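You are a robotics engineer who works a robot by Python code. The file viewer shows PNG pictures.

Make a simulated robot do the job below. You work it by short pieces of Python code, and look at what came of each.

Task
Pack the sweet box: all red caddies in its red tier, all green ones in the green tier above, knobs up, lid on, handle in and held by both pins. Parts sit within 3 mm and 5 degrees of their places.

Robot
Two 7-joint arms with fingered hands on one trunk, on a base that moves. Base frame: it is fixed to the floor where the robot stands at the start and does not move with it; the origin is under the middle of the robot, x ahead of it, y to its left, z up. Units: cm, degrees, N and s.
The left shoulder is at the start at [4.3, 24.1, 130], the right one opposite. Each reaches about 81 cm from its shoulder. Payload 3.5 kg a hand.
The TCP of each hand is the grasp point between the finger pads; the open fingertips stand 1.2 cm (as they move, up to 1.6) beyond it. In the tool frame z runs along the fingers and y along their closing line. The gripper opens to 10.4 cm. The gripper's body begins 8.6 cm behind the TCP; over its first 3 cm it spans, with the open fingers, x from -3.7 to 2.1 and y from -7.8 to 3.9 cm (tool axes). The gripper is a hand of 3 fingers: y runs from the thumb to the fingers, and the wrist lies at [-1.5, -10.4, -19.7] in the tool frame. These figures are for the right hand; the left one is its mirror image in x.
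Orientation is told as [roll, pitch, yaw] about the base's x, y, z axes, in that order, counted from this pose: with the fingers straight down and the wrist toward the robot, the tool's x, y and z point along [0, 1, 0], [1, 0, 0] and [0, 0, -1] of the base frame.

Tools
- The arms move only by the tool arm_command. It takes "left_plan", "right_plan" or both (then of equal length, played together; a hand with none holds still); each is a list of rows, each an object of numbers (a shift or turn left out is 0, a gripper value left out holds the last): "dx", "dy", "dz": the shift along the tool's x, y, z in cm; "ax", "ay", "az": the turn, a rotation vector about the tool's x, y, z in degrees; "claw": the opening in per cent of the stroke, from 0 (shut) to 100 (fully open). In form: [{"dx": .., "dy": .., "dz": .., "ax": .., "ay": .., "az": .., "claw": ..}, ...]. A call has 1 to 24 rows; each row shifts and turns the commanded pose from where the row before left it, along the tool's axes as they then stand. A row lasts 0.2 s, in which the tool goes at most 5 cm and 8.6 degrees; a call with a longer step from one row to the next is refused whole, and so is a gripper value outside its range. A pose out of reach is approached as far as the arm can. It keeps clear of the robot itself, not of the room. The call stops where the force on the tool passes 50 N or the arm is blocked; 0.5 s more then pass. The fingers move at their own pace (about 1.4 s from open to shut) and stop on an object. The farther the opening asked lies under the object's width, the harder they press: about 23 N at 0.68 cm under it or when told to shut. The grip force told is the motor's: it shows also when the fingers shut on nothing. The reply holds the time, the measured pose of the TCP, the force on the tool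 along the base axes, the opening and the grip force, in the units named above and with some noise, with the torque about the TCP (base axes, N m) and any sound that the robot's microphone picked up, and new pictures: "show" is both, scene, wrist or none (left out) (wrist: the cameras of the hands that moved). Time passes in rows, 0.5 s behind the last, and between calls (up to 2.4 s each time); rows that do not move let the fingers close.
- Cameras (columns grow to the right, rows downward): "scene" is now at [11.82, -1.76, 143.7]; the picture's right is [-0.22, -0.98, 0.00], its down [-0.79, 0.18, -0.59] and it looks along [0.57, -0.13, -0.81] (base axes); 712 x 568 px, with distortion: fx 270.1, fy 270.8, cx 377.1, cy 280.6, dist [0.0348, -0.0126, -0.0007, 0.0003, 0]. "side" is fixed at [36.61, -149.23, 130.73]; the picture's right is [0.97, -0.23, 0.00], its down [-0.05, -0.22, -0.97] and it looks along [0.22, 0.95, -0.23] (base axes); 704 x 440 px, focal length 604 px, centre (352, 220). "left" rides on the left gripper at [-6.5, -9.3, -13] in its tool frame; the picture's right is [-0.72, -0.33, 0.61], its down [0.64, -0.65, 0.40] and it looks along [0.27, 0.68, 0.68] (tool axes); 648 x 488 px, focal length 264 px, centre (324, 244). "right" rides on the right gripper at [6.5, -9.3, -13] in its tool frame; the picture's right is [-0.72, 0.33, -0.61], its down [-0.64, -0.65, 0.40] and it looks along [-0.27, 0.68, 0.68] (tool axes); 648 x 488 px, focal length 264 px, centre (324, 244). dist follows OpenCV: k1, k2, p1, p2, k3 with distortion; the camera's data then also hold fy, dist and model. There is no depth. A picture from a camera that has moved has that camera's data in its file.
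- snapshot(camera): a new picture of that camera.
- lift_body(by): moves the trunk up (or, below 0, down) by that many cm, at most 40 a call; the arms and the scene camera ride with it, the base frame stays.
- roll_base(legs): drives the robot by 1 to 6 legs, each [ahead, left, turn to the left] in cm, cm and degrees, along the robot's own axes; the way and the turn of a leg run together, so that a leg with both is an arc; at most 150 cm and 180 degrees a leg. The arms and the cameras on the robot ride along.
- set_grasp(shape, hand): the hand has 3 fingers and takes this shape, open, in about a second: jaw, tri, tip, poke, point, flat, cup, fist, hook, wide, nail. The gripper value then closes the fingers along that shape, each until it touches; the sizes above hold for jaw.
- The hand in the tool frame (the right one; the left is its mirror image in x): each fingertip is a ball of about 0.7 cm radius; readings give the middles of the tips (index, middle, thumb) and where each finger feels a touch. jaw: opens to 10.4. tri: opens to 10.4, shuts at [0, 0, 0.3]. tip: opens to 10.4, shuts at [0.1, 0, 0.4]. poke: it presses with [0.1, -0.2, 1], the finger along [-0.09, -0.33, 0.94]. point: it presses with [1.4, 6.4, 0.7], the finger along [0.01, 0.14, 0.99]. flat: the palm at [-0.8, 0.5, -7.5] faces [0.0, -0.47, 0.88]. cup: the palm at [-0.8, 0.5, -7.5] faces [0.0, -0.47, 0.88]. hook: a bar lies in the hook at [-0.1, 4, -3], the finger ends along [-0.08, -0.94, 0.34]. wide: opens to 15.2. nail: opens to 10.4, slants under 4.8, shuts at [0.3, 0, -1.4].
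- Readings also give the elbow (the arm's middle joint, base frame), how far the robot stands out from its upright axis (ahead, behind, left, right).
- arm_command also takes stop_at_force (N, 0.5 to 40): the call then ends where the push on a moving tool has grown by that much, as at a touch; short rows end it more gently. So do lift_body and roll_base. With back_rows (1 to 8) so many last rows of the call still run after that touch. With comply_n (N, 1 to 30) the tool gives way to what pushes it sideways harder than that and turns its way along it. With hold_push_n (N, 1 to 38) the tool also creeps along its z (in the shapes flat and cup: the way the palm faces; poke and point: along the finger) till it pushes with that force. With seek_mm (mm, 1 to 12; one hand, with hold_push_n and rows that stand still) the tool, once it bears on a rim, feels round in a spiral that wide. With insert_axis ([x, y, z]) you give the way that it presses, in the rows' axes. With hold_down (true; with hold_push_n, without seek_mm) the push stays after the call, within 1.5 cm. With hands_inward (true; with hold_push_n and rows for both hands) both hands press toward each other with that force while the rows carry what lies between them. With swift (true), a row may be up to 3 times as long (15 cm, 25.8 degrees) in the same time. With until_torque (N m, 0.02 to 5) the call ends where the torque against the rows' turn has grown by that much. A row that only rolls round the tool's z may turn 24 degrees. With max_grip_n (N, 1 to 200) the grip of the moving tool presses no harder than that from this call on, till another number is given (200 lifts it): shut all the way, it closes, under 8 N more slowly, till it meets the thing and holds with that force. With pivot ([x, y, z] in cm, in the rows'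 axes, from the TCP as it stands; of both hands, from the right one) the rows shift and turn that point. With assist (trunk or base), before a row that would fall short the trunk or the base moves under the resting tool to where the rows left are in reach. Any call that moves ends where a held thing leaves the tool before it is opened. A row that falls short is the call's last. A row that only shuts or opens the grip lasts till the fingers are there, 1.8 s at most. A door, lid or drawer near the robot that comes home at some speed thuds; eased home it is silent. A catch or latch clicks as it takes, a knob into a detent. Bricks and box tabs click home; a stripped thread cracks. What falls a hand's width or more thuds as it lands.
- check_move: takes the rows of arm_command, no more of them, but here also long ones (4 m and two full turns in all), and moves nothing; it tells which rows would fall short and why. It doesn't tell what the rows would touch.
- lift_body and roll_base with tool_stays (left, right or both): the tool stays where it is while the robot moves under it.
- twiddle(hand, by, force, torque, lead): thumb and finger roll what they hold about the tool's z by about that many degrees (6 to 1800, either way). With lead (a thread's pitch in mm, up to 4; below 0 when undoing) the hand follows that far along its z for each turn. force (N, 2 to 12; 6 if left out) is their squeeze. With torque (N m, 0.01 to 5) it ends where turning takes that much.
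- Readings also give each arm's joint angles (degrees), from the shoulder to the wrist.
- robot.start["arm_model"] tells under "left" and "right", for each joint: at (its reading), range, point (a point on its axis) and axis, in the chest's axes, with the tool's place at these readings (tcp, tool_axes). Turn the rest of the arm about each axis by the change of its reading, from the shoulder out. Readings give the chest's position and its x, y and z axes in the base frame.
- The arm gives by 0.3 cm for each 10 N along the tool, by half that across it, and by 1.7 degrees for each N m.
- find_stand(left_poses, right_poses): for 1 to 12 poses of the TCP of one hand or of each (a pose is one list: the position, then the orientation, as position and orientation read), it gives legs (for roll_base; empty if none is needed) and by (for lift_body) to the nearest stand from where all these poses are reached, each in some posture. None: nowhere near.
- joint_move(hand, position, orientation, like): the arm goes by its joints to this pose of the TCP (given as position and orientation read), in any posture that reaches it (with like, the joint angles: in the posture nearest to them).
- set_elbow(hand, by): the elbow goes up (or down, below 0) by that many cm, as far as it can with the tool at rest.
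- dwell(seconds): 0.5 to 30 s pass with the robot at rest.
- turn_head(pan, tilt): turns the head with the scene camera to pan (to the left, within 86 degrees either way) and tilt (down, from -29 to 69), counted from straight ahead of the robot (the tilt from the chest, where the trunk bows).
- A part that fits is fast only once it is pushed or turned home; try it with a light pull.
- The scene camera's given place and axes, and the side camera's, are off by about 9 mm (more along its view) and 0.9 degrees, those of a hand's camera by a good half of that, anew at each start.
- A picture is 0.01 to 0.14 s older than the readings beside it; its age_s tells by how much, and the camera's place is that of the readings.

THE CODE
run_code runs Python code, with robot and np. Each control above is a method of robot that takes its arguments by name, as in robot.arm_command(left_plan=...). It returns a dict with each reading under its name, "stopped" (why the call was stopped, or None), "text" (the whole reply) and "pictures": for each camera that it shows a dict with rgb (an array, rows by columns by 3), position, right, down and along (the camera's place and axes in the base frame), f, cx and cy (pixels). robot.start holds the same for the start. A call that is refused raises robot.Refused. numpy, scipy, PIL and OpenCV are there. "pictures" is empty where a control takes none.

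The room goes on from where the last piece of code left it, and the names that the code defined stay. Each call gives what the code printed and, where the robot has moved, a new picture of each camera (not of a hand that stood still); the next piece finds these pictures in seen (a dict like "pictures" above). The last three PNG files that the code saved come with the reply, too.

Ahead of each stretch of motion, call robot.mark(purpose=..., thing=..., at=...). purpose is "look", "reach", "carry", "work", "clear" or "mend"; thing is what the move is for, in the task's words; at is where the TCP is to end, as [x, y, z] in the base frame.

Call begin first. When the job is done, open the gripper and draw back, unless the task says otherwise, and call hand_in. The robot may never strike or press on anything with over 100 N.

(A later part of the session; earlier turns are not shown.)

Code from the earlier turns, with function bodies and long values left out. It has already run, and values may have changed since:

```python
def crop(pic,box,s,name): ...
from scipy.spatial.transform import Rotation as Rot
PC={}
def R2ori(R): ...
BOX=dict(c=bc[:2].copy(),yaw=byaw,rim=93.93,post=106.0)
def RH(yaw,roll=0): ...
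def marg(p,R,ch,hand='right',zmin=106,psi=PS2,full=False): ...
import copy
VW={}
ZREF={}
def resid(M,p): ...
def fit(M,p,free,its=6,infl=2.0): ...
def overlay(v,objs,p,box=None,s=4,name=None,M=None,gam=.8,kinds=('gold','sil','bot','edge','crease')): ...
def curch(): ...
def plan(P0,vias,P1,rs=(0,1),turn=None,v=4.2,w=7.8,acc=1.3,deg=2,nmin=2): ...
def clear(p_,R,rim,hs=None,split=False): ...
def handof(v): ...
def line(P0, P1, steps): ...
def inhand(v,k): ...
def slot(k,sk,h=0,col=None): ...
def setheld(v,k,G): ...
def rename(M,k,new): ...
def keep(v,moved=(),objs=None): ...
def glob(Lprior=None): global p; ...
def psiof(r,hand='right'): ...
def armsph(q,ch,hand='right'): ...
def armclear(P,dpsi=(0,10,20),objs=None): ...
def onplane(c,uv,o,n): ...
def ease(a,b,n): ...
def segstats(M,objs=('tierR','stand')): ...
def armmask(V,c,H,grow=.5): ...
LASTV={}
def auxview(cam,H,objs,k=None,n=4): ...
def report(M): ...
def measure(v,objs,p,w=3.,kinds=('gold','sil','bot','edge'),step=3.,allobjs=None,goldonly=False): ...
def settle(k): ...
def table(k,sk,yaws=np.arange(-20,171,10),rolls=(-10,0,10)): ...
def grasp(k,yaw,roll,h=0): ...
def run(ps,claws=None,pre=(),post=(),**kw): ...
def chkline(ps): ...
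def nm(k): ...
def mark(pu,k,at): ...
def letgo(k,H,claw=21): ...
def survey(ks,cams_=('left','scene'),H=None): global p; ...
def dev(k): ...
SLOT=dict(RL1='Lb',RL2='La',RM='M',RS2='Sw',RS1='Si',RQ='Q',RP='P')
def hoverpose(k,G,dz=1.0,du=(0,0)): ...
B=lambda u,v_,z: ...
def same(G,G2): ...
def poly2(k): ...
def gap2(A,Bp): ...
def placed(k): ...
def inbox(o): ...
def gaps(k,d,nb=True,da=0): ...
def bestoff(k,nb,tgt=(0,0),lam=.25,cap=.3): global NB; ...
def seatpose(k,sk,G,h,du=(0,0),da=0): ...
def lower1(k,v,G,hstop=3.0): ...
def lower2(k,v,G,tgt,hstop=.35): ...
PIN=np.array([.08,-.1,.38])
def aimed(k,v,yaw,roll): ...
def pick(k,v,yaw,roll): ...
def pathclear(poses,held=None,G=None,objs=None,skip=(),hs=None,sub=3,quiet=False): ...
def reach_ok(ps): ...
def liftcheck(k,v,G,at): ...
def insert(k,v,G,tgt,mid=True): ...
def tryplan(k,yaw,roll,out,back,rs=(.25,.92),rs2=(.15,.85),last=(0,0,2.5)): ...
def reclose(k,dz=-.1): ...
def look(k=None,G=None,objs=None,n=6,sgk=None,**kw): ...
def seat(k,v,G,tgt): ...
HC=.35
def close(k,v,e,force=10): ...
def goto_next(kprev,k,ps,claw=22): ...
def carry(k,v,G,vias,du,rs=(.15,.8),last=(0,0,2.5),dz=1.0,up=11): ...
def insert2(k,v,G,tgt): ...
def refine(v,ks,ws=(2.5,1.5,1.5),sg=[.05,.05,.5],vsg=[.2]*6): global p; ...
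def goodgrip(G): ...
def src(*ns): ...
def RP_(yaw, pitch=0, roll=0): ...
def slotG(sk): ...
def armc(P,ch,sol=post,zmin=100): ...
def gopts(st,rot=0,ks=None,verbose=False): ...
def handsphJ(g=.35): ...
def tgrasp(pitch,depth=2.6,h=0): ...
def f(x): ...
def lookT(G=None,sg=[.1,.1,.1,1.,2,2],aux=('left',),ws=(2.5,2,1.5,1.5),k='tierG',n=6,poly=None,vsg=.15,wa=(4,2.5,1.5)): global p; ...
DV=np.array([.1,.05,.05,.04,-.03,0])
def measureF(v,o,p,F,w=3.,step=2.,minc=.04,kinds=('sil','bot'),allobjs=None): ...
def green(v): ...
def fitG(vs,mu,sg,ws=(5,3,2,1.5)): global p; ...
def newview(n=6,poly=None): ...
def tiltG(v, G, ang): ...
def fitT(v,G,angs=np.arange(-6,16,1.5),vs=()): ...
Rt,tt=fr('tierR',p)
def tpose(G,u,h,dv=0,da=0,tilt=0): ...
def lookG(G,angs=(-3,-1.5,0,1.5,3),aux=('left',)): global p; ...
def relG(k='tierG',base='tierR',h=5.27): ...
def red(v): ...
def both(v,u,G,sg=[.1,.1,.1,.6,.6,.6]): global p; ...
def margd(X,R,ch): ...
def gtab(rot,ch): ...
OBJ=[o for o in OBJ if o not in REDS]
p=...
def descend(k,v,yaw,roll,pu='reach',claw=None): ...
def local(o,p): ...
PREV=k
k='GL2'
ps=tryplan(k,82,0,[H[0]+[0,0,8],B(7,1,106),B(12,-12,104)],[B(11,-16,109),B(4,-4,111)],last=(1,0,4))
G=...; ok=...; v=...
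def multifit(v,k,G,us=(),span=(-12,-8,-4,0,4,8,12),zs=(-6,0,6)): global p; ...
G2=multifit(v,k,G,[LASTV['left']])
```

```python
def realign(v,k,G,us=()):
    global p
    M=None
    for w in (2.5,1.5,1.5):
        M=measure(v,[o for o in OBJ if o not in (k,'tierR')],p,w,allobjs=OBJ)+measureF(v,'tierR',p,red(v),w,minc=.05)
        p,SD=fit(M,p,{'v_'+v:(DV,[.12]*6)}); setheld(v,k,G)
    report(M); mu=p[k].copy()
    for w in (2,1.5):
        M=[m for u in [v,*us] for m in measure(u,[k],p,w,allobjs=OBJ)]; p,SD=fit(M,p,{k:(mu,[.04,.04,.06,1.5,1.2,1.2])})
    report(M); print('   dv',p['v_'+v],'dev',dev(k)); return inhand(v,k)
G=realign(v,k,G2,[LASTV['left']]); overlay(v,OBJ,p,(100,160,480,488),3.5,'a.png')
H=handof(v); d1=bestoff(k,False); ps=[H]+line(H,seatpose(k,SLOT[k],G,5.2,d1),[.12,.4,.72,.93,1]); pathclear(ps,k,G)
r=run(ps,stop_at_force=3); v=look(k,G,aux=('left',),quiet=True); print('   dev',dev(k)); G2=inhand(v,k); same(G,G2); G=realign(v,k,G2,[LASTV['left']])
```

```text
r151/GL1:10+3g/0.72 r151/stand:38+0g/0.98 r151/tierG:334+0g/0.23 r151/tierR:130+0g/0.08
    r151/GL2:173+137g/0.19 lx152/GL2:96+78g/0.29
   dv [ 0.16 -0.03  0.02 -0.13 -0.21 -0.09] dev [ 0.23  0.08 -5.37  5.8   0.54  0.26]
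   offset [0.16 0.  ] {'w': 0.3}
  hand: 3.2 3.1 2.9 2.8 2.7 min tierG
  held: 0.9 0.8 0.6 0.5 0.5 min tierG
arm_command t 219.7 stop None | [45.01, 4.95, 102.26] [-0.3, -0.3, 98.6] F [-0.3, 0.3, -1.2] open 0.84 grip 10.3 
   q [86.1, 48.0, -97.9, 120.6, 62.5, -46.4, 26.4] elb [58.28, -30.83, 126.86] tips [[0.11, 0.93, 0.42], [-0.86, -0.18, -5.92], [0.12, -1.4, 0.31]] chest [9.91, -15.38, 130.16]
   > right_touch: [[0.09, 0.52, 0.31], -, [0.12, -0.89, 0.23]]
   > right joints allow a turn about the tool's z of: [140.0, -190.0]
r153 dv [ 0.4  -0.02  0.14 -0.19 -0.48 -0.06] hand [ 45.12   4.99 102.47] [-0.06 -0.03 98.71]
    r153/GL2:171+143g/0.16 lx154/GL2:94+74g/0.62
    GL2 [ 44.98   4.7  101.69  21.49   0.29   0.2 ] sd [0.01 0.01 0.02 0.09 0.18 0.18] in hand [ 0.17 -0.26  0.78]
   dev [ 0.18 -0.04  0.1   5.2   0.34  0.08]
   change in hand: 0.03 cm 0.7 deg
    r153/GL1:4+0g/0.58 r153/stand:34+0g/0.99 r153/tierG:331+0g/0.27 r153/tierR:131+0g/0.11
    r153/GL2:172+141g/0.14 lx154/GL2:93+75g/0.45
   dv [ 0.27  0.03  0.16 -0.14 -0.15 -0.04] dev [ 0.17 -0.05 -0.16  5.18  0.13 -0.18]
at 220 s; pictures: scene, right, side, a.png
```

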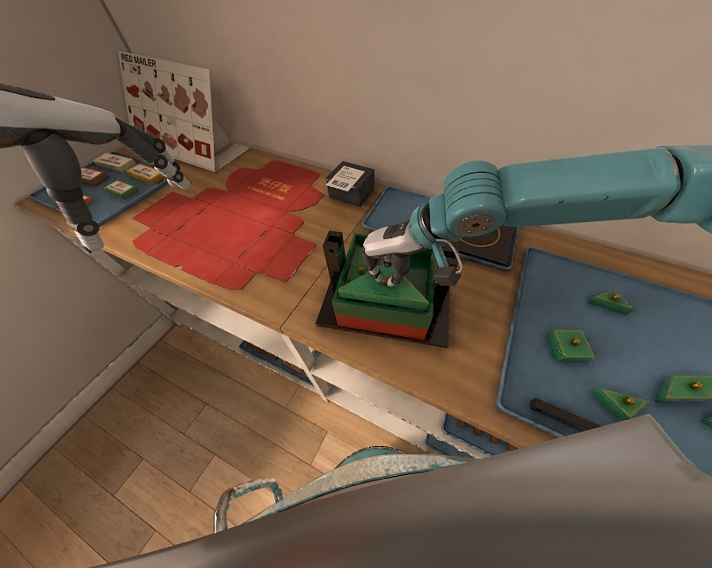

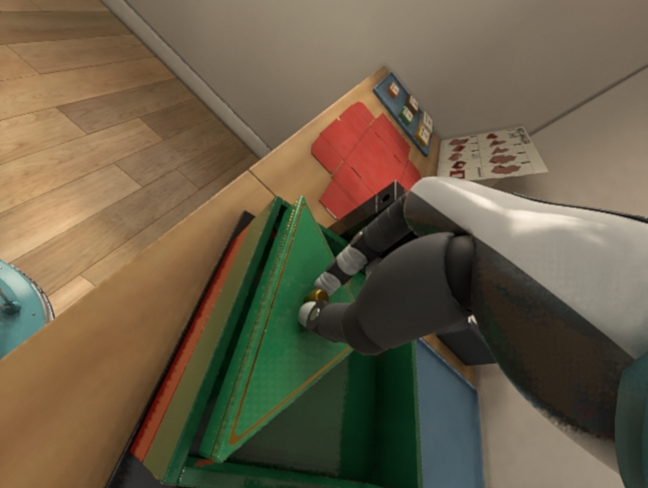

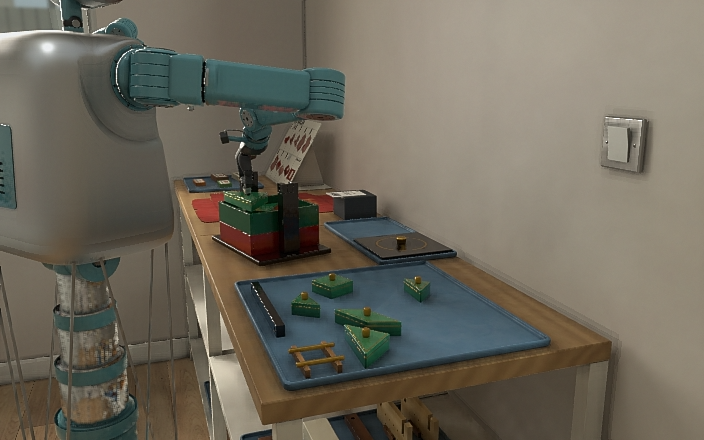

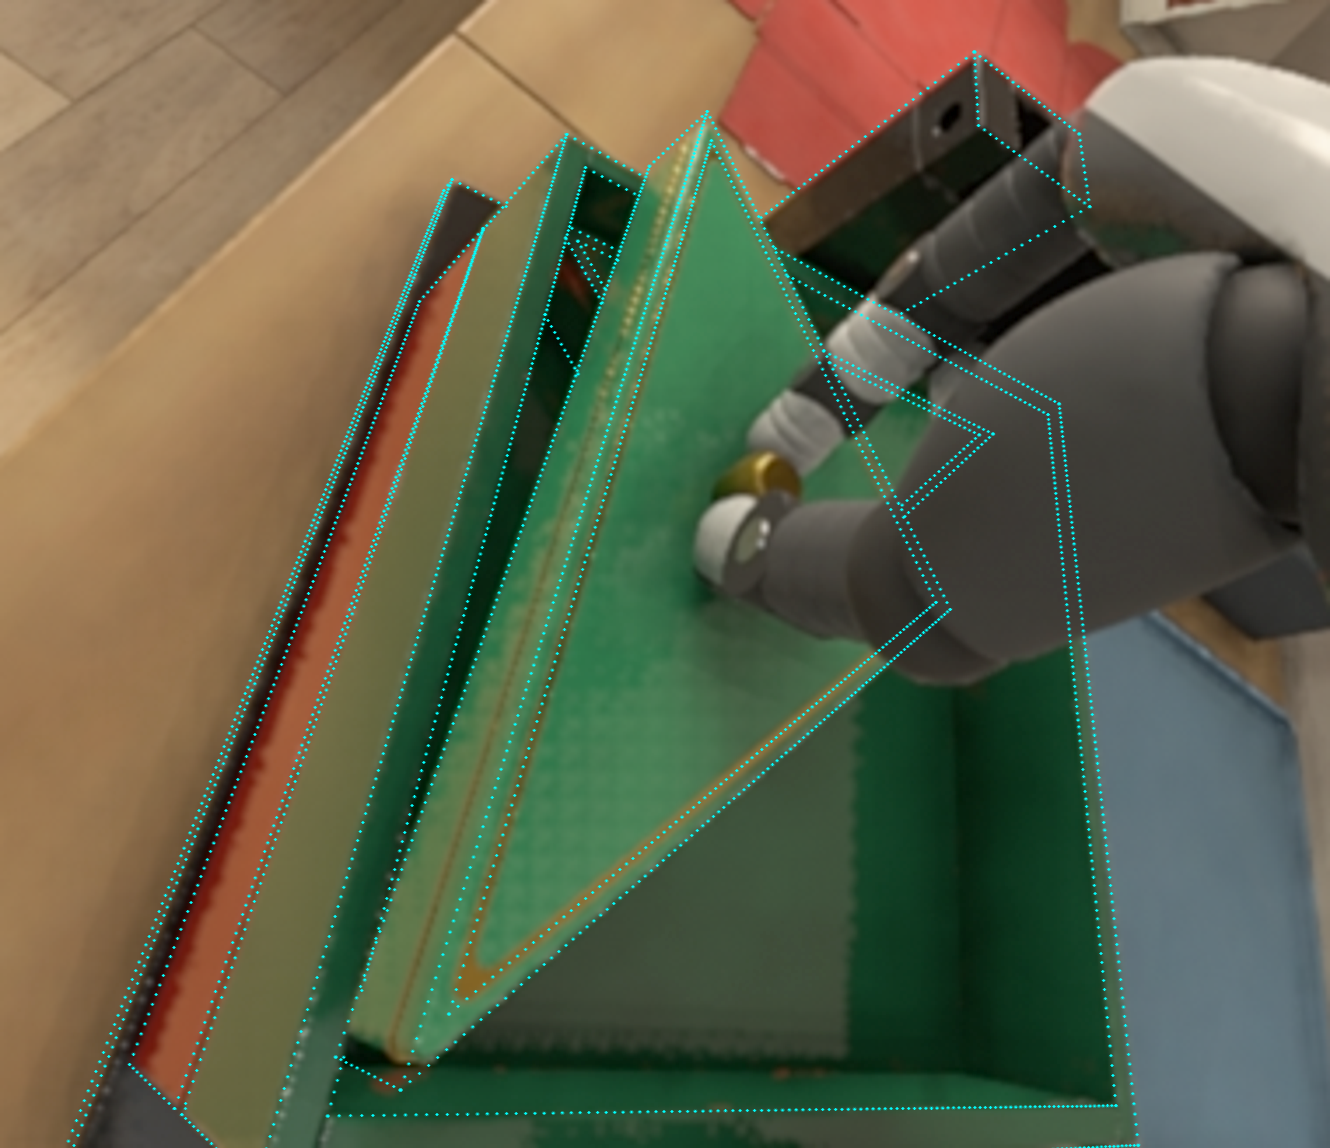

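```python
def leftdev(k,u=None):
    global p
    u=u or LASTV['left']; q=copy.deepcopy(p); mu=p[k].copy()
    for w in (2,1.5):
        M=measure(u,[k],q,w,allobjs=OBJ,step=2)
        if not M: print('   left sees nothing'); return
        q,SD=fit(M,q,{k:(mu,[.2,.2,.03,2,.3,.3][:len(mu)] if len(mu)==6 else [.2,.2,2])})
    pp=p; p=q; d=dev(k); p=pp; print('   left only',d,len(M[0]['I']),SD[k]); return d
leftdev(k)
v,G,ok=insert(k,v,G,(-.03,0),mid=True); print(ok); leftdev(k)
overlay(v,OBJ,p,(100,160,480,488),3,'a.png'); overlay(LASTV['left'],OBJ,p,(380,0,648,290),4,'b.png')
```

```text
left only [ 0.1  -0.03 -0.27  5.2  -0.15 -0.18] 245 [0.02 0.02 0.03 0.12 0.21 0.22]
   offset [0.16 0.  ] {'w': 0.3}
   offset [ 0.14 -0.26] {'w': 0.28, 'GL1': 0.27}
  hand: 2.7 2.6 2.3 2.2 2.1 2.1 min tierG
  held: 0.4 0.4 0.3 0.3 0.2 0.1 min tierG
  arm: psi -94 elbz 124 m27 clear 6.8; psi -79 elbz 118 m27 clear 7.0
arm_command t 221.4 stop None | [44.99, 4.61, 100.07] [-0.3, -0.3, 98.6] F [0.2, -0.8, -0.9] open 0.86 grip 10.0 
   q [83.2, 47.9, -98.7, 119.4, 59.2, -44.6, 26.6] elb [58.37, -30.99, 125.95] tips [[0.11, 0.93, 0.42], [-0.86, -0.18, -5.92], [0.12, -1.4, 0.31]] chest [9.91, -15.37, 130.16]
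   > right_touch: [[0.1, 0.51, 0.34], -, [0.07, -0.93, 0.3]]
   > right joints allow a turn about the tool's z of: [140.0, -190.0]
r155 dv [ 0.37 -0.12  0.11 -0.14 -0.5  -0.14] hand [ 45.17   4.75 100.26] [-0.13 -0.06 98.73]
    r155/GL2:89+146g/0.09 lx156/GL2:40+71g/0.31
    GL2 [45.07  4.48 99.5  22.84 -0.28 -0.35] sd [0.01 0.01 0.02 0.09 0.19 0.2 ] in hand [ 0.14 -0.25  0.76]
   dev [ 0.18 -0.27  1.45  3.01 -0.39 -0.23]
   change in hand: 0.06 cm 1.5 deg
   offset [ 0.14 -0.26] {'w': 0.28, 'GL1': 0.27}
arm_command t 223.2 stop None | [44.76, 4.76, 97.39] [-0.1, -0.7, 97.3] F [-1.2, -0.1, -0.9] open 0.81 grip 9.7 
   q [80.8, 46.8, -100.7, 118.2, 53.6, -42.5, 30.4] elb [57.92, -30.62, 124.13] tips [[0.17, 0.81, 0.39], [-0.86, -0.18, -5.92], [0.07, -1.52, 0.32]] chest [9.95, -15.33, 129.95]
   > right_touch: [[0.2, 0.47, 0.4], -, [0.07, -0.93, 0.29]]
   > right joints allow a turn about the tool's z of: [140.0, -190.0]
r157 dv [ 0.19  0.02  0.12 -0.12 -0.29 -0.18] hand [44.92  4.79 97.6 ] [-0.06 -0.4  97.6 ]
    r157/GL2:74+65g/0.09 lx158/GL2:28+28g/0.12
    GL2 [44.81  4.53 96.78 22.25  0.08 -0.04] sd [0.01 0.01 0.02 0.13 0.24 0.25] in hand [ 0.15 -0.25  0.81]
   dev [-0.05 -0.14  0.86  0.29  0.06 -0.07]
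   change in hand: 0.05 cm 0.6 deg
arm_command t 224.7 stop stopped in row 5 (right hand): the force on the tool changed by as much as was asked; the commanded pose now lies on the row's line, as far along as the tool got | [44.73, 4.94, 97.1] [-0.1, -0.6, 96.5] F [0.0, 0.9, 0.3] open 0.76 grip 9.7 
   q [80.0, 46.3, -100.3, 117.9, 52.2, -43.1, 32.0] elb [57.63, -30.7, 124.02] tips [[0.32, 0.82, 0.29], [-0.86, -0.18, -5.92], [0.07, -1.52, 0.32]] chest [9.93, -15.34, 129.95]
   > right_touch: [[0.2, 0.43, 0.38], -, [0.04, -1.03, 0.3]]
   > right joints allow a turn about the tool's z of: [140.0, -190.0]
   > stopped in row 5 (right hand): the force on the tool changed by as much as was asked; the commanded pose now lies on the row's line, as far along as the tool got
r159 dv [ 0.15 -0.03 -0.04  0.01 -0.29 -0.17] hand [44.86  4.94 97.33] [-0.03 -0.43 96.66]
    r159/GL2:68+61g/0.08 lx160/GL2:29+28g/0.11
    GL2 [44.73  4.67 96.5  22.01  0.32  0.04] sd [0.01 0.01 0.02 0.13 0.23 0.24] in hand [ 0.15 -0.27  0.83]
   dev [-0.07  0.02  0.62  0.01  0.32 -0.08]
True
   left only [-0.08  0.02  0.53  0.01  0.28 -0.02] 82 [0.04 0.03 0.03 0.27 0.28 0.3 ]
at 225 s; pictures: scene, right, side, a.png, b.png
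```

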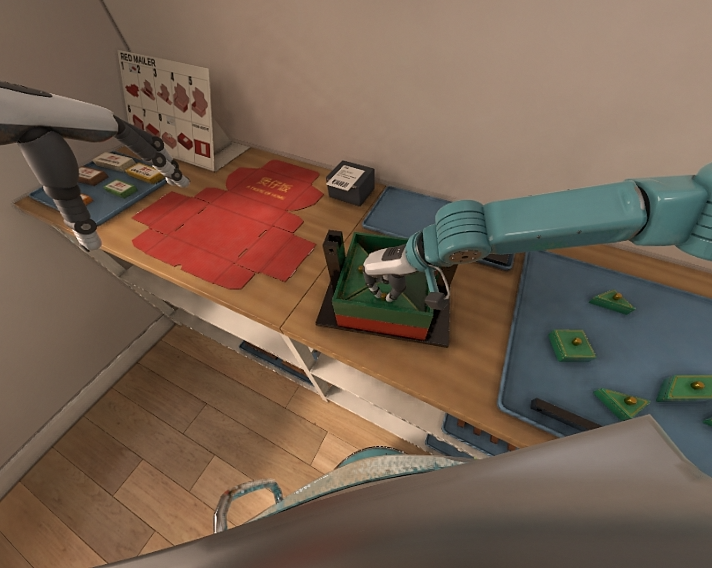

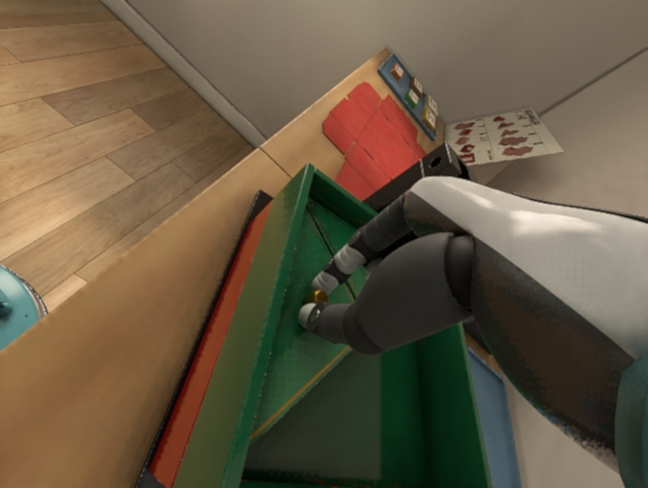

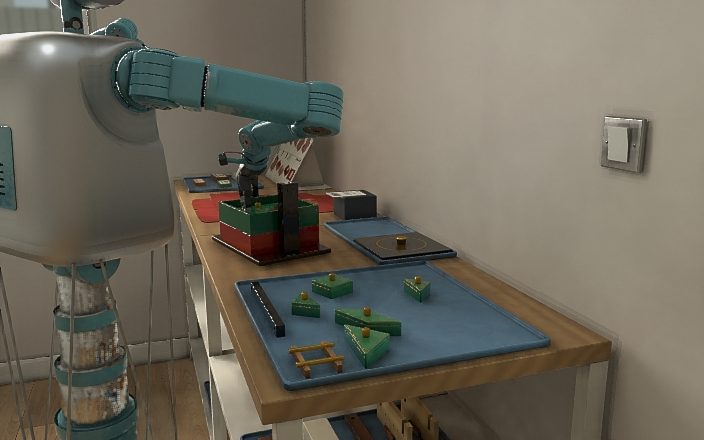

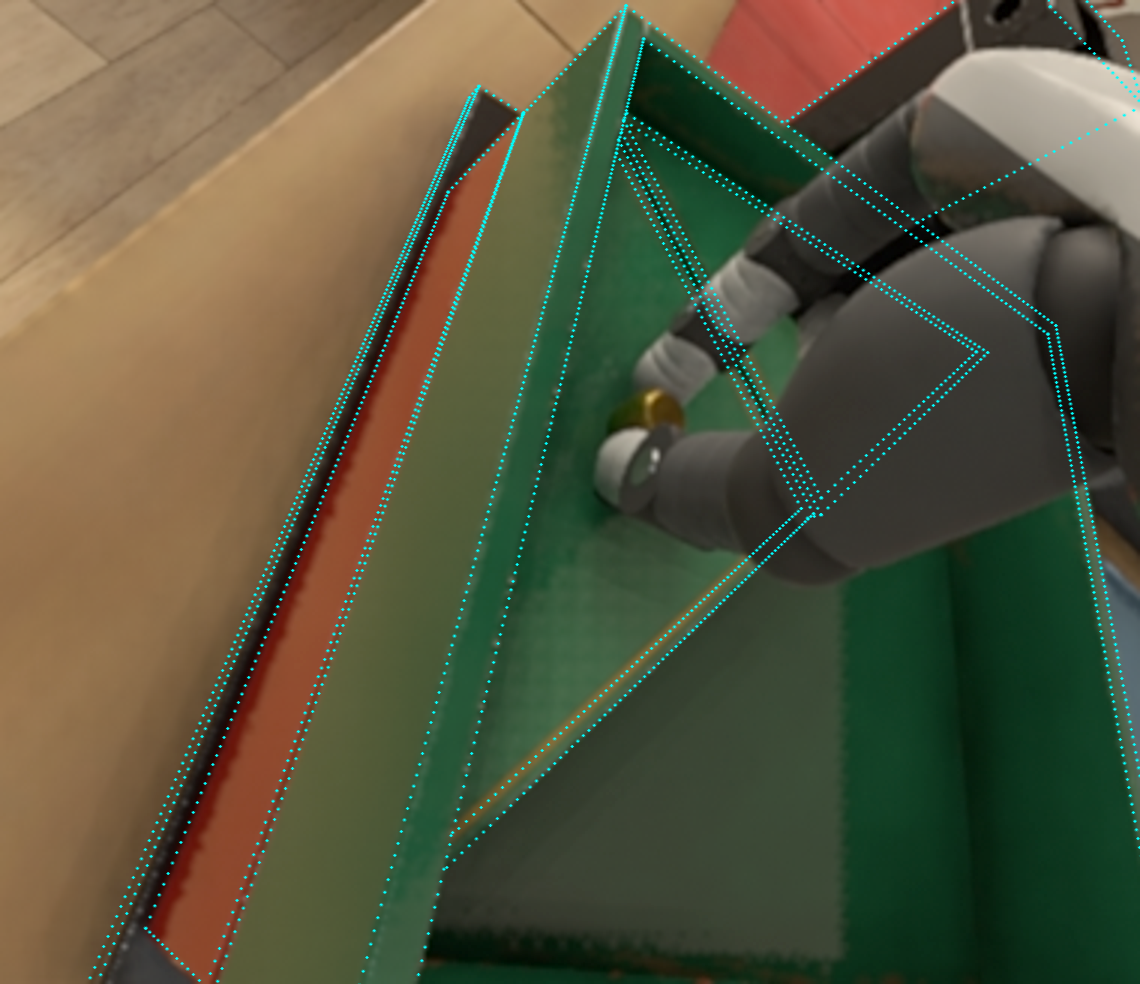

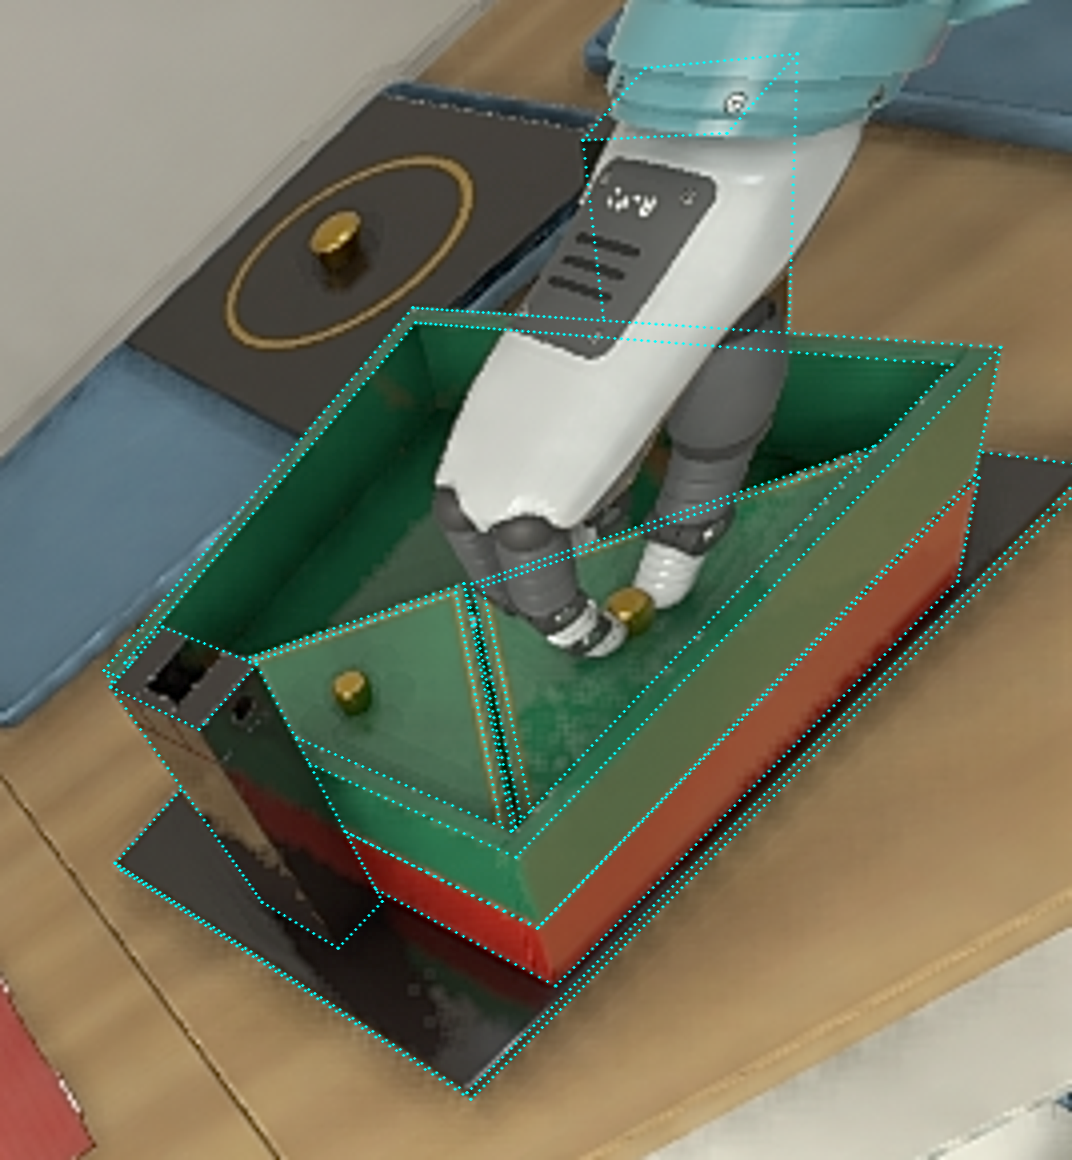

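```python
settle(k); PREV=k; H=handof(v); k='GM'; rimG=p['tierG'][2]
BOX['c']=p['tierR'][:2].copy()
t_,R_=slot(k,SLOT[k])
for ro in (-6,0,6): print(ro,' '.join('%d:%.1f/%.1f'%(y,*np.min([clear(t_+[0,0,HC+dz]-RH(y,ro)@PIN,RH(y,ro),rimG,split=True) for dz in (0,2,4)],0)) for y in range(50,86,5)))
ps=tryplan(k,93,0,[H[0]+[0,0,9],B(-8,-8,106.5),B(-8,-26,104)],[B(3,-36,108),B(9,-14,109)],last=(1.5,0,4.5))
print([int(margd(*P_,curch())) for P_ in ps]); print([int(marg(*P_,curch(),zmin=100)) for P_ in ps])
```

```text
-6 50:1.7/0.3 55:1.6/0.4 60:1.6/0.6 65:1.5/0.7 70:1.6/0.8 75:1.4/0.7 80:1.4/0.6 85:1.2/0.5
0 50:1.4/0.2 55:1.5/0.3 60:1.5/0.4 65:1.5/0.6 70:1.5/0.7 75:1.5/0.6 80:1.4/0.5 85:1.4/0.4
6 50:1.3/0.1 55:1.4/0.2 60:1.5/0.3 65:1.5/0.5 70:1.6/0.5 75:1.7/0.4 80:1.8/0.3 85:1.9/0.3
22
  hand: 1.3 1.4 1.7 3.6 3.0 2.6 2.3 2.3 3.7 7.9 10.9 10.3 9.9 9.3 8.6 7.7 6.4 4.6 3.6 3.1 3.1 min tierG
  place [58.31  3.52 97.22] [ 0.    0.   66.12] [1.49 0.64]
22
  hand: 2.8 2.9 3.1 4.4 6.5 9.1 10.8 12.0 12.8 13.6 14.3 14.9 12.7 8.5 5.4 3.9 3.6 3.1 2.0 1.4 1.4 min stand
  held: 2.5 2.3 1.8 2.5 4.3 6.9 8.6 9.8 10.6 11.4 12.0 12.7 10.5 6.3 4.9 3.4 1.2 -0.1 -0.2 0.8 1.0 min stand
  all: every row is in reach
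[26, 25, 23, 20, 14, 9, 6, 4, 5, 6, 9, 12, 10, 8, 7, 6, 7, 8, 11, 14, 17, 17]
[26, 25, 23, 20, 14, 9, 6, 4, 5, 6, 9, 12, 17, 22, 19, 16, 16, 15, 14, 15, 16, 17]
at 225 s; pictures: scene, side
```

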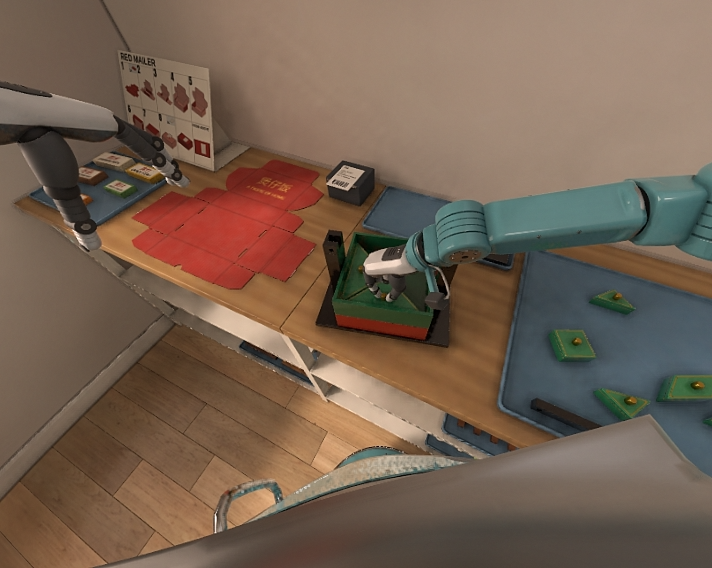

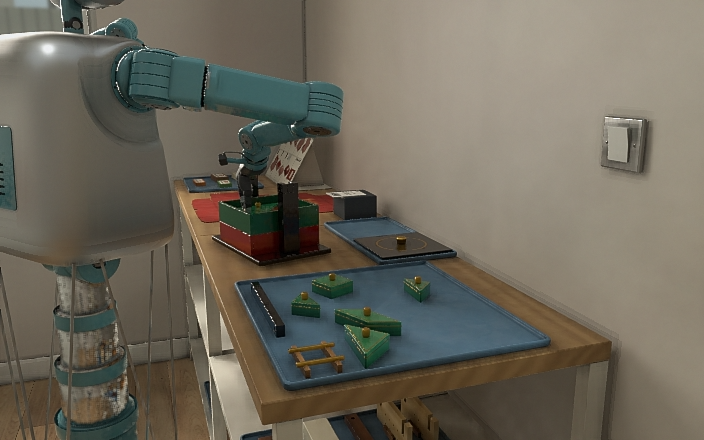

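```python
ps=tryplan(k,96,0,[H[0]+[0,0,9.5],B(1,-5,111),B(4,-26,108)],[B(4,-36,110),B(9,-14,112.5)],last=(.5,0,7.5))
print([int(margd(*P_,curch())) for P_ in ps]); c=pathclear(ps,skip=(k,PREV),quiet=True)
if c[3:].min()>2 and len(ps)<=25:
    v=goto_next(PREV,k,ps); VPIN=[v]; v,G=pick(k,v,96,0)
    if G is not None: goodgrip(G); overlay(v,OBJ,p,(0,100,520,488),2,'a.png'); crop(VW[VPIN[0]].pic,(0,100,400,488),3,'b.png')
```

```text
24
  hand: 1.3 1.4 1.8 3.6 3.9 3.0 3.3 2.8 2.6 4.2 7.5 11.7 13.2 12.4 11.5 10.5 9.4 8.1 6.5 4.6 3.4 3.1 3.1 min tierG
  place [58.31  3.52 97.22] [ 0.    0.   69.12] [1.48 0.71]
23
  hand: 2.9 2.8 3.1 4.3 6.5 9.2 11.2 12.7 13.7 14.7 15.7 16.5 14.1 10.0 6.8 5.5 5.2 4.4 2.4 1.6 1.3 1.3 min stand
  held: 2.5 2.3 1.8 2.4 4.2 7.0 9.0 10.4 11.5 12.5 13.4 14.3 11.9 7.8 5.5 3.9 3.0 2.1 0.1 0.5 1.0 1.0 min stand
  all: every row is in reach
[26, 25, 24, 22, 22, 25, 27, 27, 28, 29, 29, 30, 31, 24, 17, 13, 11, 10, 10, 10, 13, 16, 15, 15]
   opened 2.49 [None, None, [0.4, -2.57, 1.21]]
arm_command t 226.9 stop stopped in row 2 (right hand): the held thing left the tool; the commanded pose is now the measured one | [44.72, 4.91, 97.09] [-0.1, -0.7, 96.5] F [-0.4, 0.1, 1.3] open 2.19 grip 0.0 
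   q [79.9, 46.4, -100.2, 118.0, 52.2, -43.1, 31.9] elb [57.63, -30.7, 124.02] tips [[-0.02, 1.82, 0.38], [-0.89, -0.45, -4.7], [0.04, -1.95, 0.32]] chest [9.93, -15.34, 129.96]
   > right_touch: [-, -, [0.3, -2.24, 1.21]]
   > right joints allow a turn about the tool's z of: [140.0, -190.0]
   > stopped in row 2 (right hand): the held thing left the tool; the commanded pose is now the measured one
Traceback (most recent call last):
  File "code131", line 4, in <module>
    v=goto_next(PREV,k,ps); VPIN=[v]; v,G=pick(k,v,96,0)
  File "code74", line 16, in goto_next
    if r['stopped']: raise RuntimeError(r['stopped'])
                     ^^^^^^^^^^^^^^^^^^^^^^^^^^^^^^^^
RuntimeError: stopped in row 2 (right hand): the held thing left the tool; the commanded pose is now the measured one
at 227 s; pictures: scene, right, side
```

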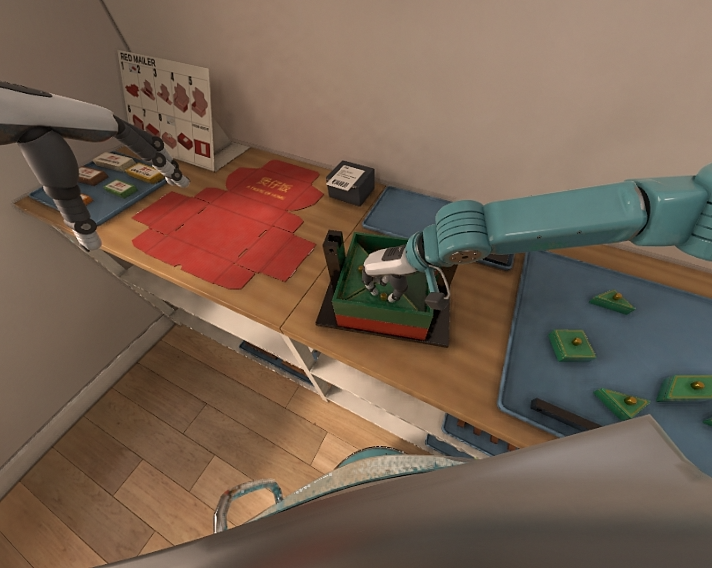

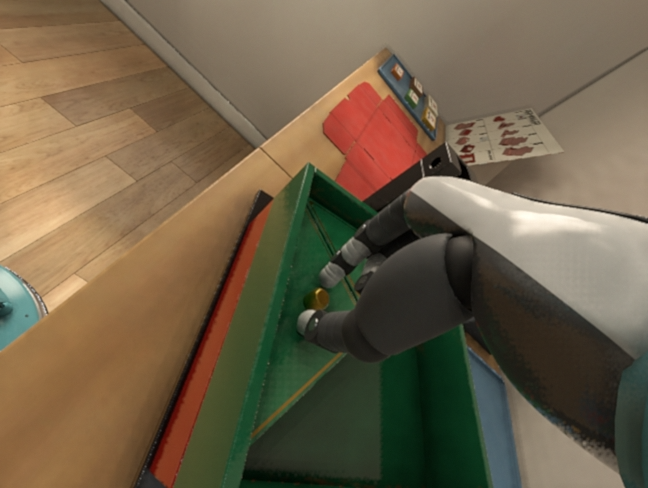

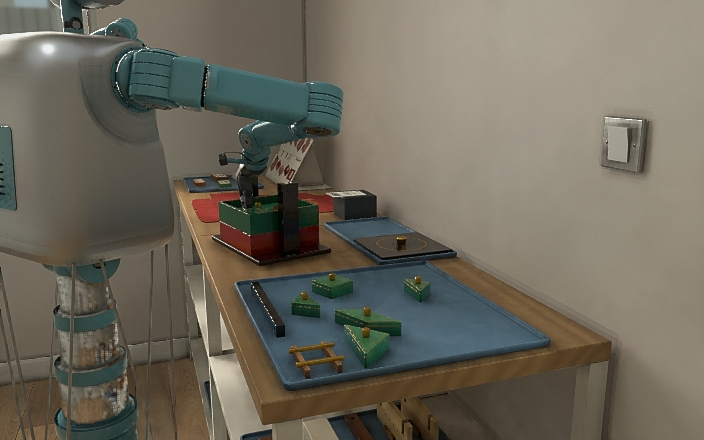

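```python
def goto_next(kprev,k,ps,claw=21.5,rel=True):
    if rel: r=letgo(kprev,ps[0],claw); print('   opened',r['right_opening'],r.get('right_touch'))
    mark('reach',k,ps[-1][0]); r=run(ps,[26]*(len(ps)-1))
    if r['stopped']: raise RuntimeError(r['stopped'])
    v=look(k,quiet=True); survey([o for o in PC if ZREF.get(o) and o[0]==kprev[0]]); return v
v=look(quiet=True); H=handof(v)
ps=tryplan(k,96,0,[H[0]+[0,0,9.5],B(1,-5,111),B(4,-26,108)],[B(4,-36,110),B(9,-14,112.5)],last=(.5,0,7.5))
v=goto_next(PREV,k,ps,rel=False); VPIN=[v]; v,G=pick(k,v,96,0)
if G is not None: goodgrip(G); overlay(v,OBJ,p,(0,100,520,488),2,'a.png'); crop(VW[VPIN[0]].pic,(0,100,400,488),3,'b.png')
```

```text
r161 dv [ 0.14  0.06 -0.1   0.15 -0.27 -0.15] hand [44.87  4.85 97.34] [ 0.03 -0.55 96.76]
24
  hand: 1.3 1.4 1.8 3.6 3.9 3.0 3.3 2.8 2.6 4.2 7.6 11.7 13.2 12.3 11.5 10.5 9.4 8.1 6.5 4.6 3.4 3.1 3.1 min tierG
  place [58.31  3.52 97.22] [ 0.    0.   69.12] [1.48 0.71]
23
  hand: 2.9 2.8 3.1 4.3 6.5 9.2 11.2 12.7 13.7 14.7 15.7 16.5 14.1 10.0 6.8 5.5 5.2 4.4 2.4 1.6 1.3 1.3 min stand
  held: 2.5 2.3 1.8 2.4 4.2 7.0 9.0 10.4 11.5 12.5 13.4 14.3 11.9 7.8 5.5 3.9 3.0 2.1 0.1 0.5 1.0 1.0 min stand
  all: every row is in reach
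arm_command t 232.0 stop None | [59.07, -61.19, 92.94] [0.0, -0.3, 96.0] F [-1.1, -0.7, 0.5] open 2.71 grip 0.0 
   q [110.5, 117.6, -131.2, 50.6, 133.4, -85.9, -127.5] elb [39.4, -58.97, 123.93] tips [[-0.05, 2.16, 0.43], [-0.89, -0.45, -4.7], [-0.02, -2.25, 0.25]] chest [10.01, -15.28, 129.23]
   > right joints allow a turn about the tool's z of: [120.0, -60.0]
r162 dv [ 0.08 -0.18  0.18 -0.07 -0.05 -0.01] hand [ 59.07 -61.02  93.14] [-0.07 -0.29 95.97]
    r162/GM:71+68g/0.12
    GM [ 59.26 -61.37   3.29] sd [0.01 0.01 0.11] in hand [-0.14 -0.38  3.3 ]
    lx163/GL2:53+50g/0.11 lx163/GL1:36+35g/0.16 sx164/GL2:30+12g/0.19 sx164/GL1:32+9g/0.16
    GL2 [-0.09  0.06  0.32 -0.   -0.    0.  ] sd [0.01 0.02 0.19]
    GL1 [ 0.01 -0.06  0.22 -0.   -0.    0.  ] sd [0.02 0.02 0.24]
   hover error [-0.25  0.24 -0.23] samples 139
arm_command t 234.0 stop None | [59.16, -61.55, 90.48] [-0.3, 0.2, 96.1] F [-1.3, -0.1, -0.3] open 2.71 grip 0.1 
   q [125.6, 119.6, -134.4, 44.5, 121.4, -89.4, -127.9] elb [39.65, -58.09, 120.64] tips [[-0.05, 2.16, 0.43], [-0.89, -0.45, -4.7], [-0.02, -2.25, 0.25]] chest [10.0, -15.31, 129.26]
   > right joints allow a turn about the tool's z of: [90.0, -60.0]
r165 dv [ 0.12 -0.14  0.15 -0.1   0.06 -0.05] hand [ 59.25 -61.4   90.7 ] [-0.3   0.21 95.98]
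    r165/GM:73+57g/0.11
    GM [ 59.26 -61.37   3.34] sd [0.01 0.01 0.11] in hand [-0.01  0.03  0.85]
   pinch error (tool axes) [-0.09  0.13  0.12]
arm_command t 235.2 stop None | [59.27, -61.36, 90.59] [-0.4, 0.2, 96.1] F [-0.3, -1.0, 1.7] open 0.64 grip 10.0 
   q [126.2, 119.4, -134.9, 44.1, 121.4, -89.4, -128.0] elb [39.9, -58.01, 120.69] tips [[0.13, 0.91, 0.56], [-0.89, -0.45, -4.7], [-0.08, -1.66, 0.32]] chest [9.99, -15.28, 129.26]
   > right_touch: [[0.17, 0.7, 0.72], -, [0.09, -1.03, 0.26]]
   > right joints allow a turn about the tool's z of: [90.0, -60.0]
    [ 59.27 -61.51  89.84   3.6   -0.56   0.16] in hand [ 0.11 -0.11  0.89]
   grip ok False [ 0.11 -0.11  0.54]
at 235 s; pictures: scene, right, side, a.png, b.png
```

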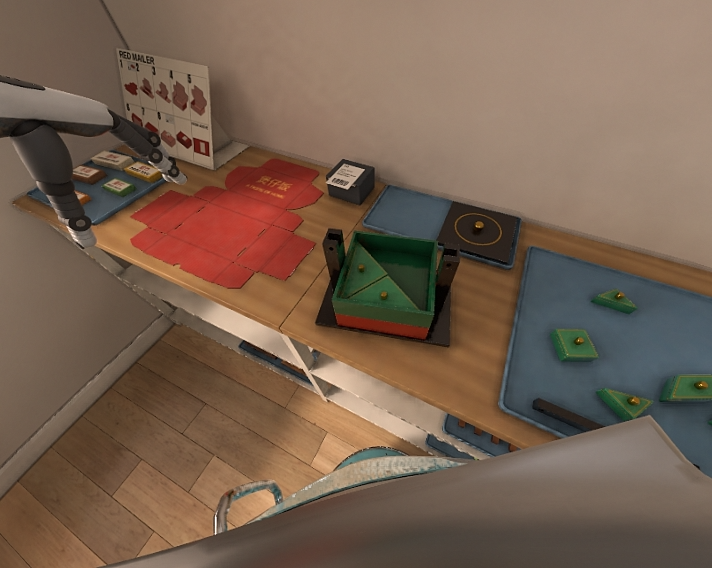

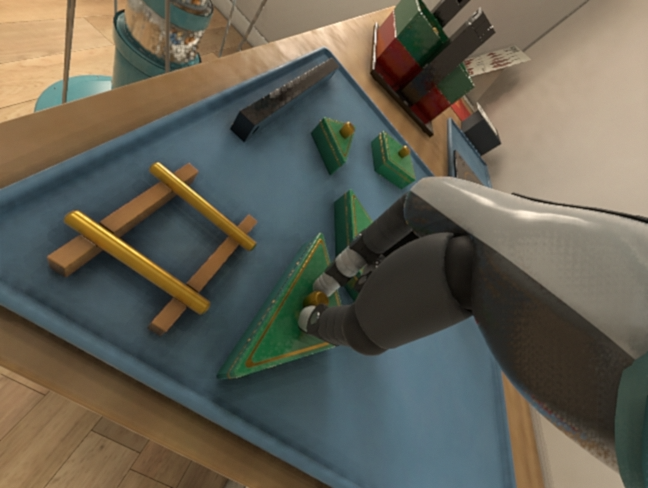

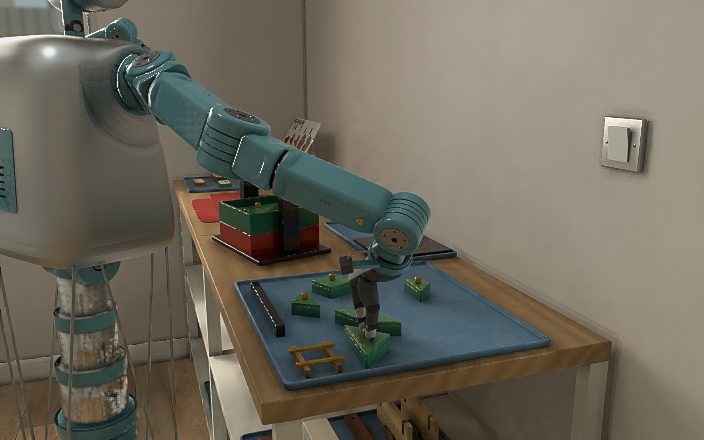

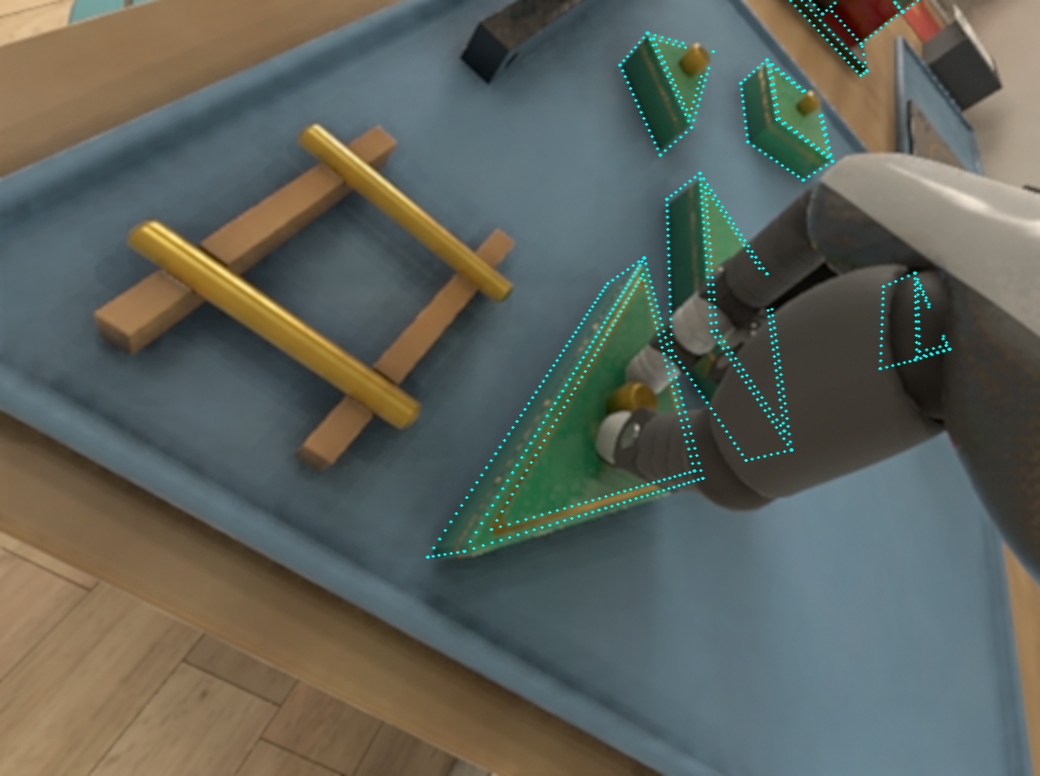

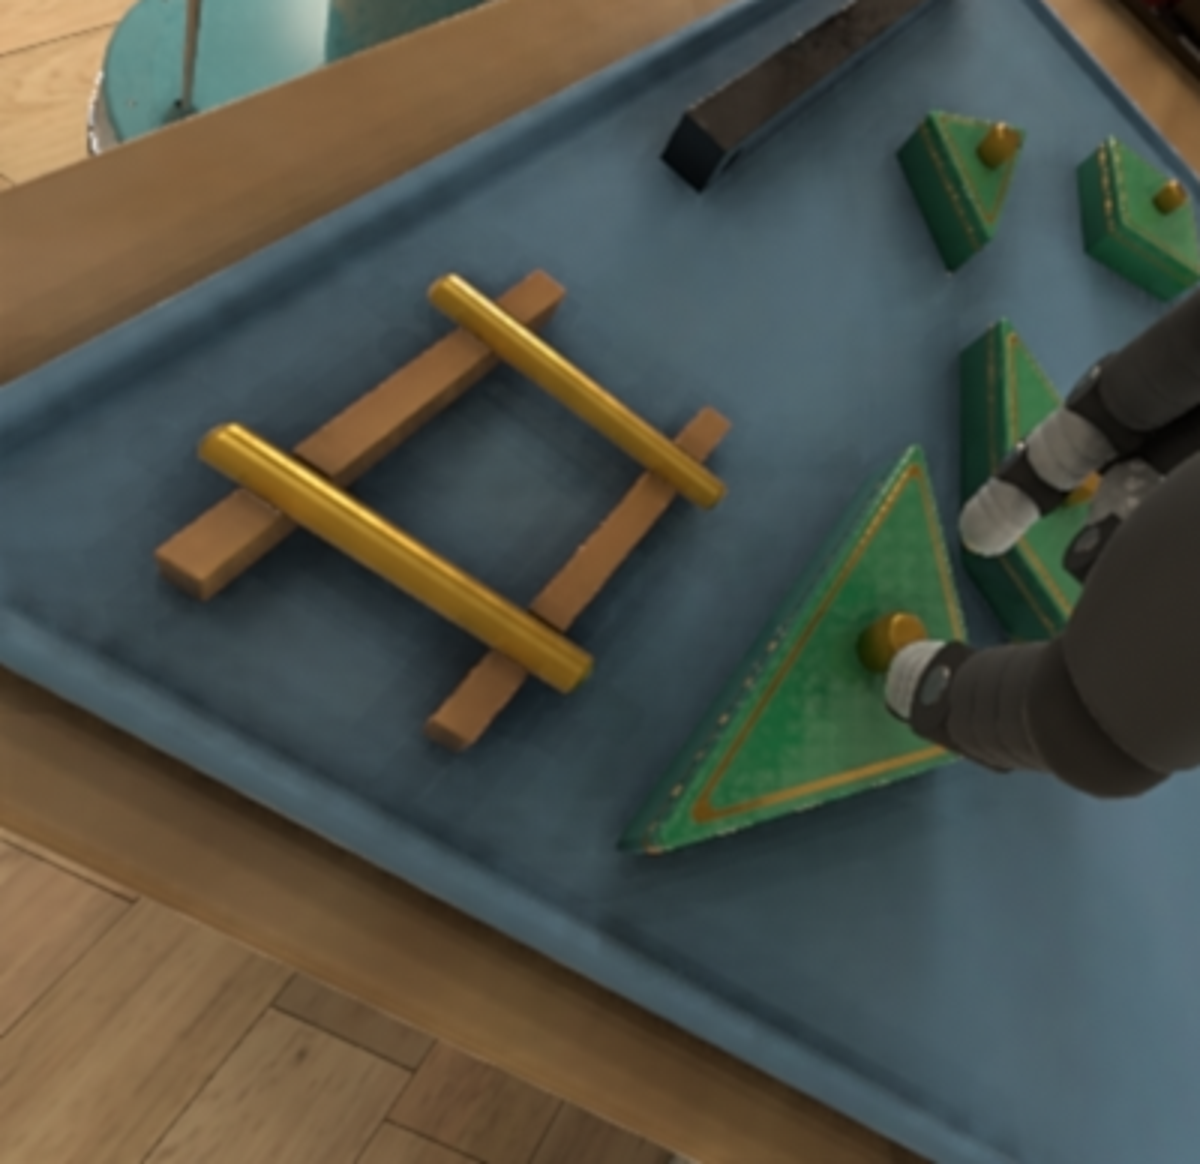

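```python
VPIN+=['r165',v]
v,G,ok=liftcheck(k,v,G,seatpose(k,SLOT[k],G,0)[0]); VPIN.append(v); print(ok, G[1][:,2])
overlay(v,OBJ,p,(160,200,420,420),4,'a.png')
H=handof(v); du=bestoff(k,False); Ph=hoverpose(k,G,1.0,du); print(Ph[0],R2ori(Ph[1]),clear(*seatpose(k,SLOT[k],G,0),p['tierG'][2],split=True))
for vi,last in [([B(6,-36,109),B(14,-13,110)],(3.5,1.5,4.5)),([B(5,-36,110),B(9,-14,113.5)],(1.5,2,8))]:
    ps=plan(H,[H[0]+[0,0,7]]+vi+[Ph[0]+Rt@np.array(last,float)],Ph,rs=(.1,.75),v=4.5,acc=1.25,w=8.2); print(len(ps)); pathclear(ps,k,G); reach_ok(ps+[seatpose(k,SLOT[k],G,0)])
```

```text
arm_command t 236.6 stop None | [59.23, -61.37, 95.24] [-0.4, 0.2, 96.1] F [0.0, 0.1, -0.9] open 0.68 grip 9.8 
   q [114.4, 121.5, -120.9, 53.8, 121.4, -91.4, -121.6] elb [37.99, -59.29, 123.16] tips [[0.03, 0.86, 0.43], [-0.83, -0.34, -5.85], [-0.01, -1.34, 0.31]] chest [10.0, -15.31, 129.26]
   > right_touch: [[0.01, 0.46, 0.41], -, [0.08, -0.87, 0.39]]
   > right joints allow a turn about the tool's z of: [90.0, -70.0]
r167 dv [ 0.13 -0.12 -0.17 -0.22 -0.12 -0.  ] hand [ 59.29 -61.44  95.56] [-0.32  0.38 95.98]
    r167/GM:88+74g/0.11
    GM [ 59.2  -61.6   94.73   2.42  -0.72  -0.59] sd [0.02 0.02 0.05 0.17 0.54 0.31] in hand [ 0.11 -0.14  0.83]
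   change in hand: 0.07 cm 1.5 deg
True [ 0.    0.01 -1.  ]
   offset [-0.16  0.16] {'w': 0.3}
[ 58.15   3.64 103.05] [ 0.19 -0.39 69.95] (np.float64(1.512364453512531), np.float64(0.7083581393129653))
23
  hand: 4.7 5.2 5.5 7.7 9.8 11.4 12.5 13.3 14.1 14.7 15.4 15.9 13.0 9.1 8.2 6.7 7.0 6.6 4.5 2.6 1.5 1.4 min stand
  held: 2.6 2.9 3.8 5.3 7.4 9.0 10.1 10.9 11.7 12.3 13.0 13.6 10.9 8.6 7.4 5.9 4.5 3.8 1.5 1.4 1.4 1.0 min tierG
23
  hand: 4.7 5.2 5.5 7.8 10.0 11.7 12.9 13.9 14.7 15.6 16.4 16.2 12.2 8.6 5.9 5.9 6.0 4.9 2.9 2.1 1.5 1.4 min stand
  held: 2.6 2.9 3.9 5.4 7.6 9.3 10.5 11.5 12.3 13.2 14.0 14.1 10.1 6.7 5.2 3.7 3.7 2.6 1.1 1.7 1.4 1.0 min tierG
at 237 s; pictures: scene, right, side, a.png
```

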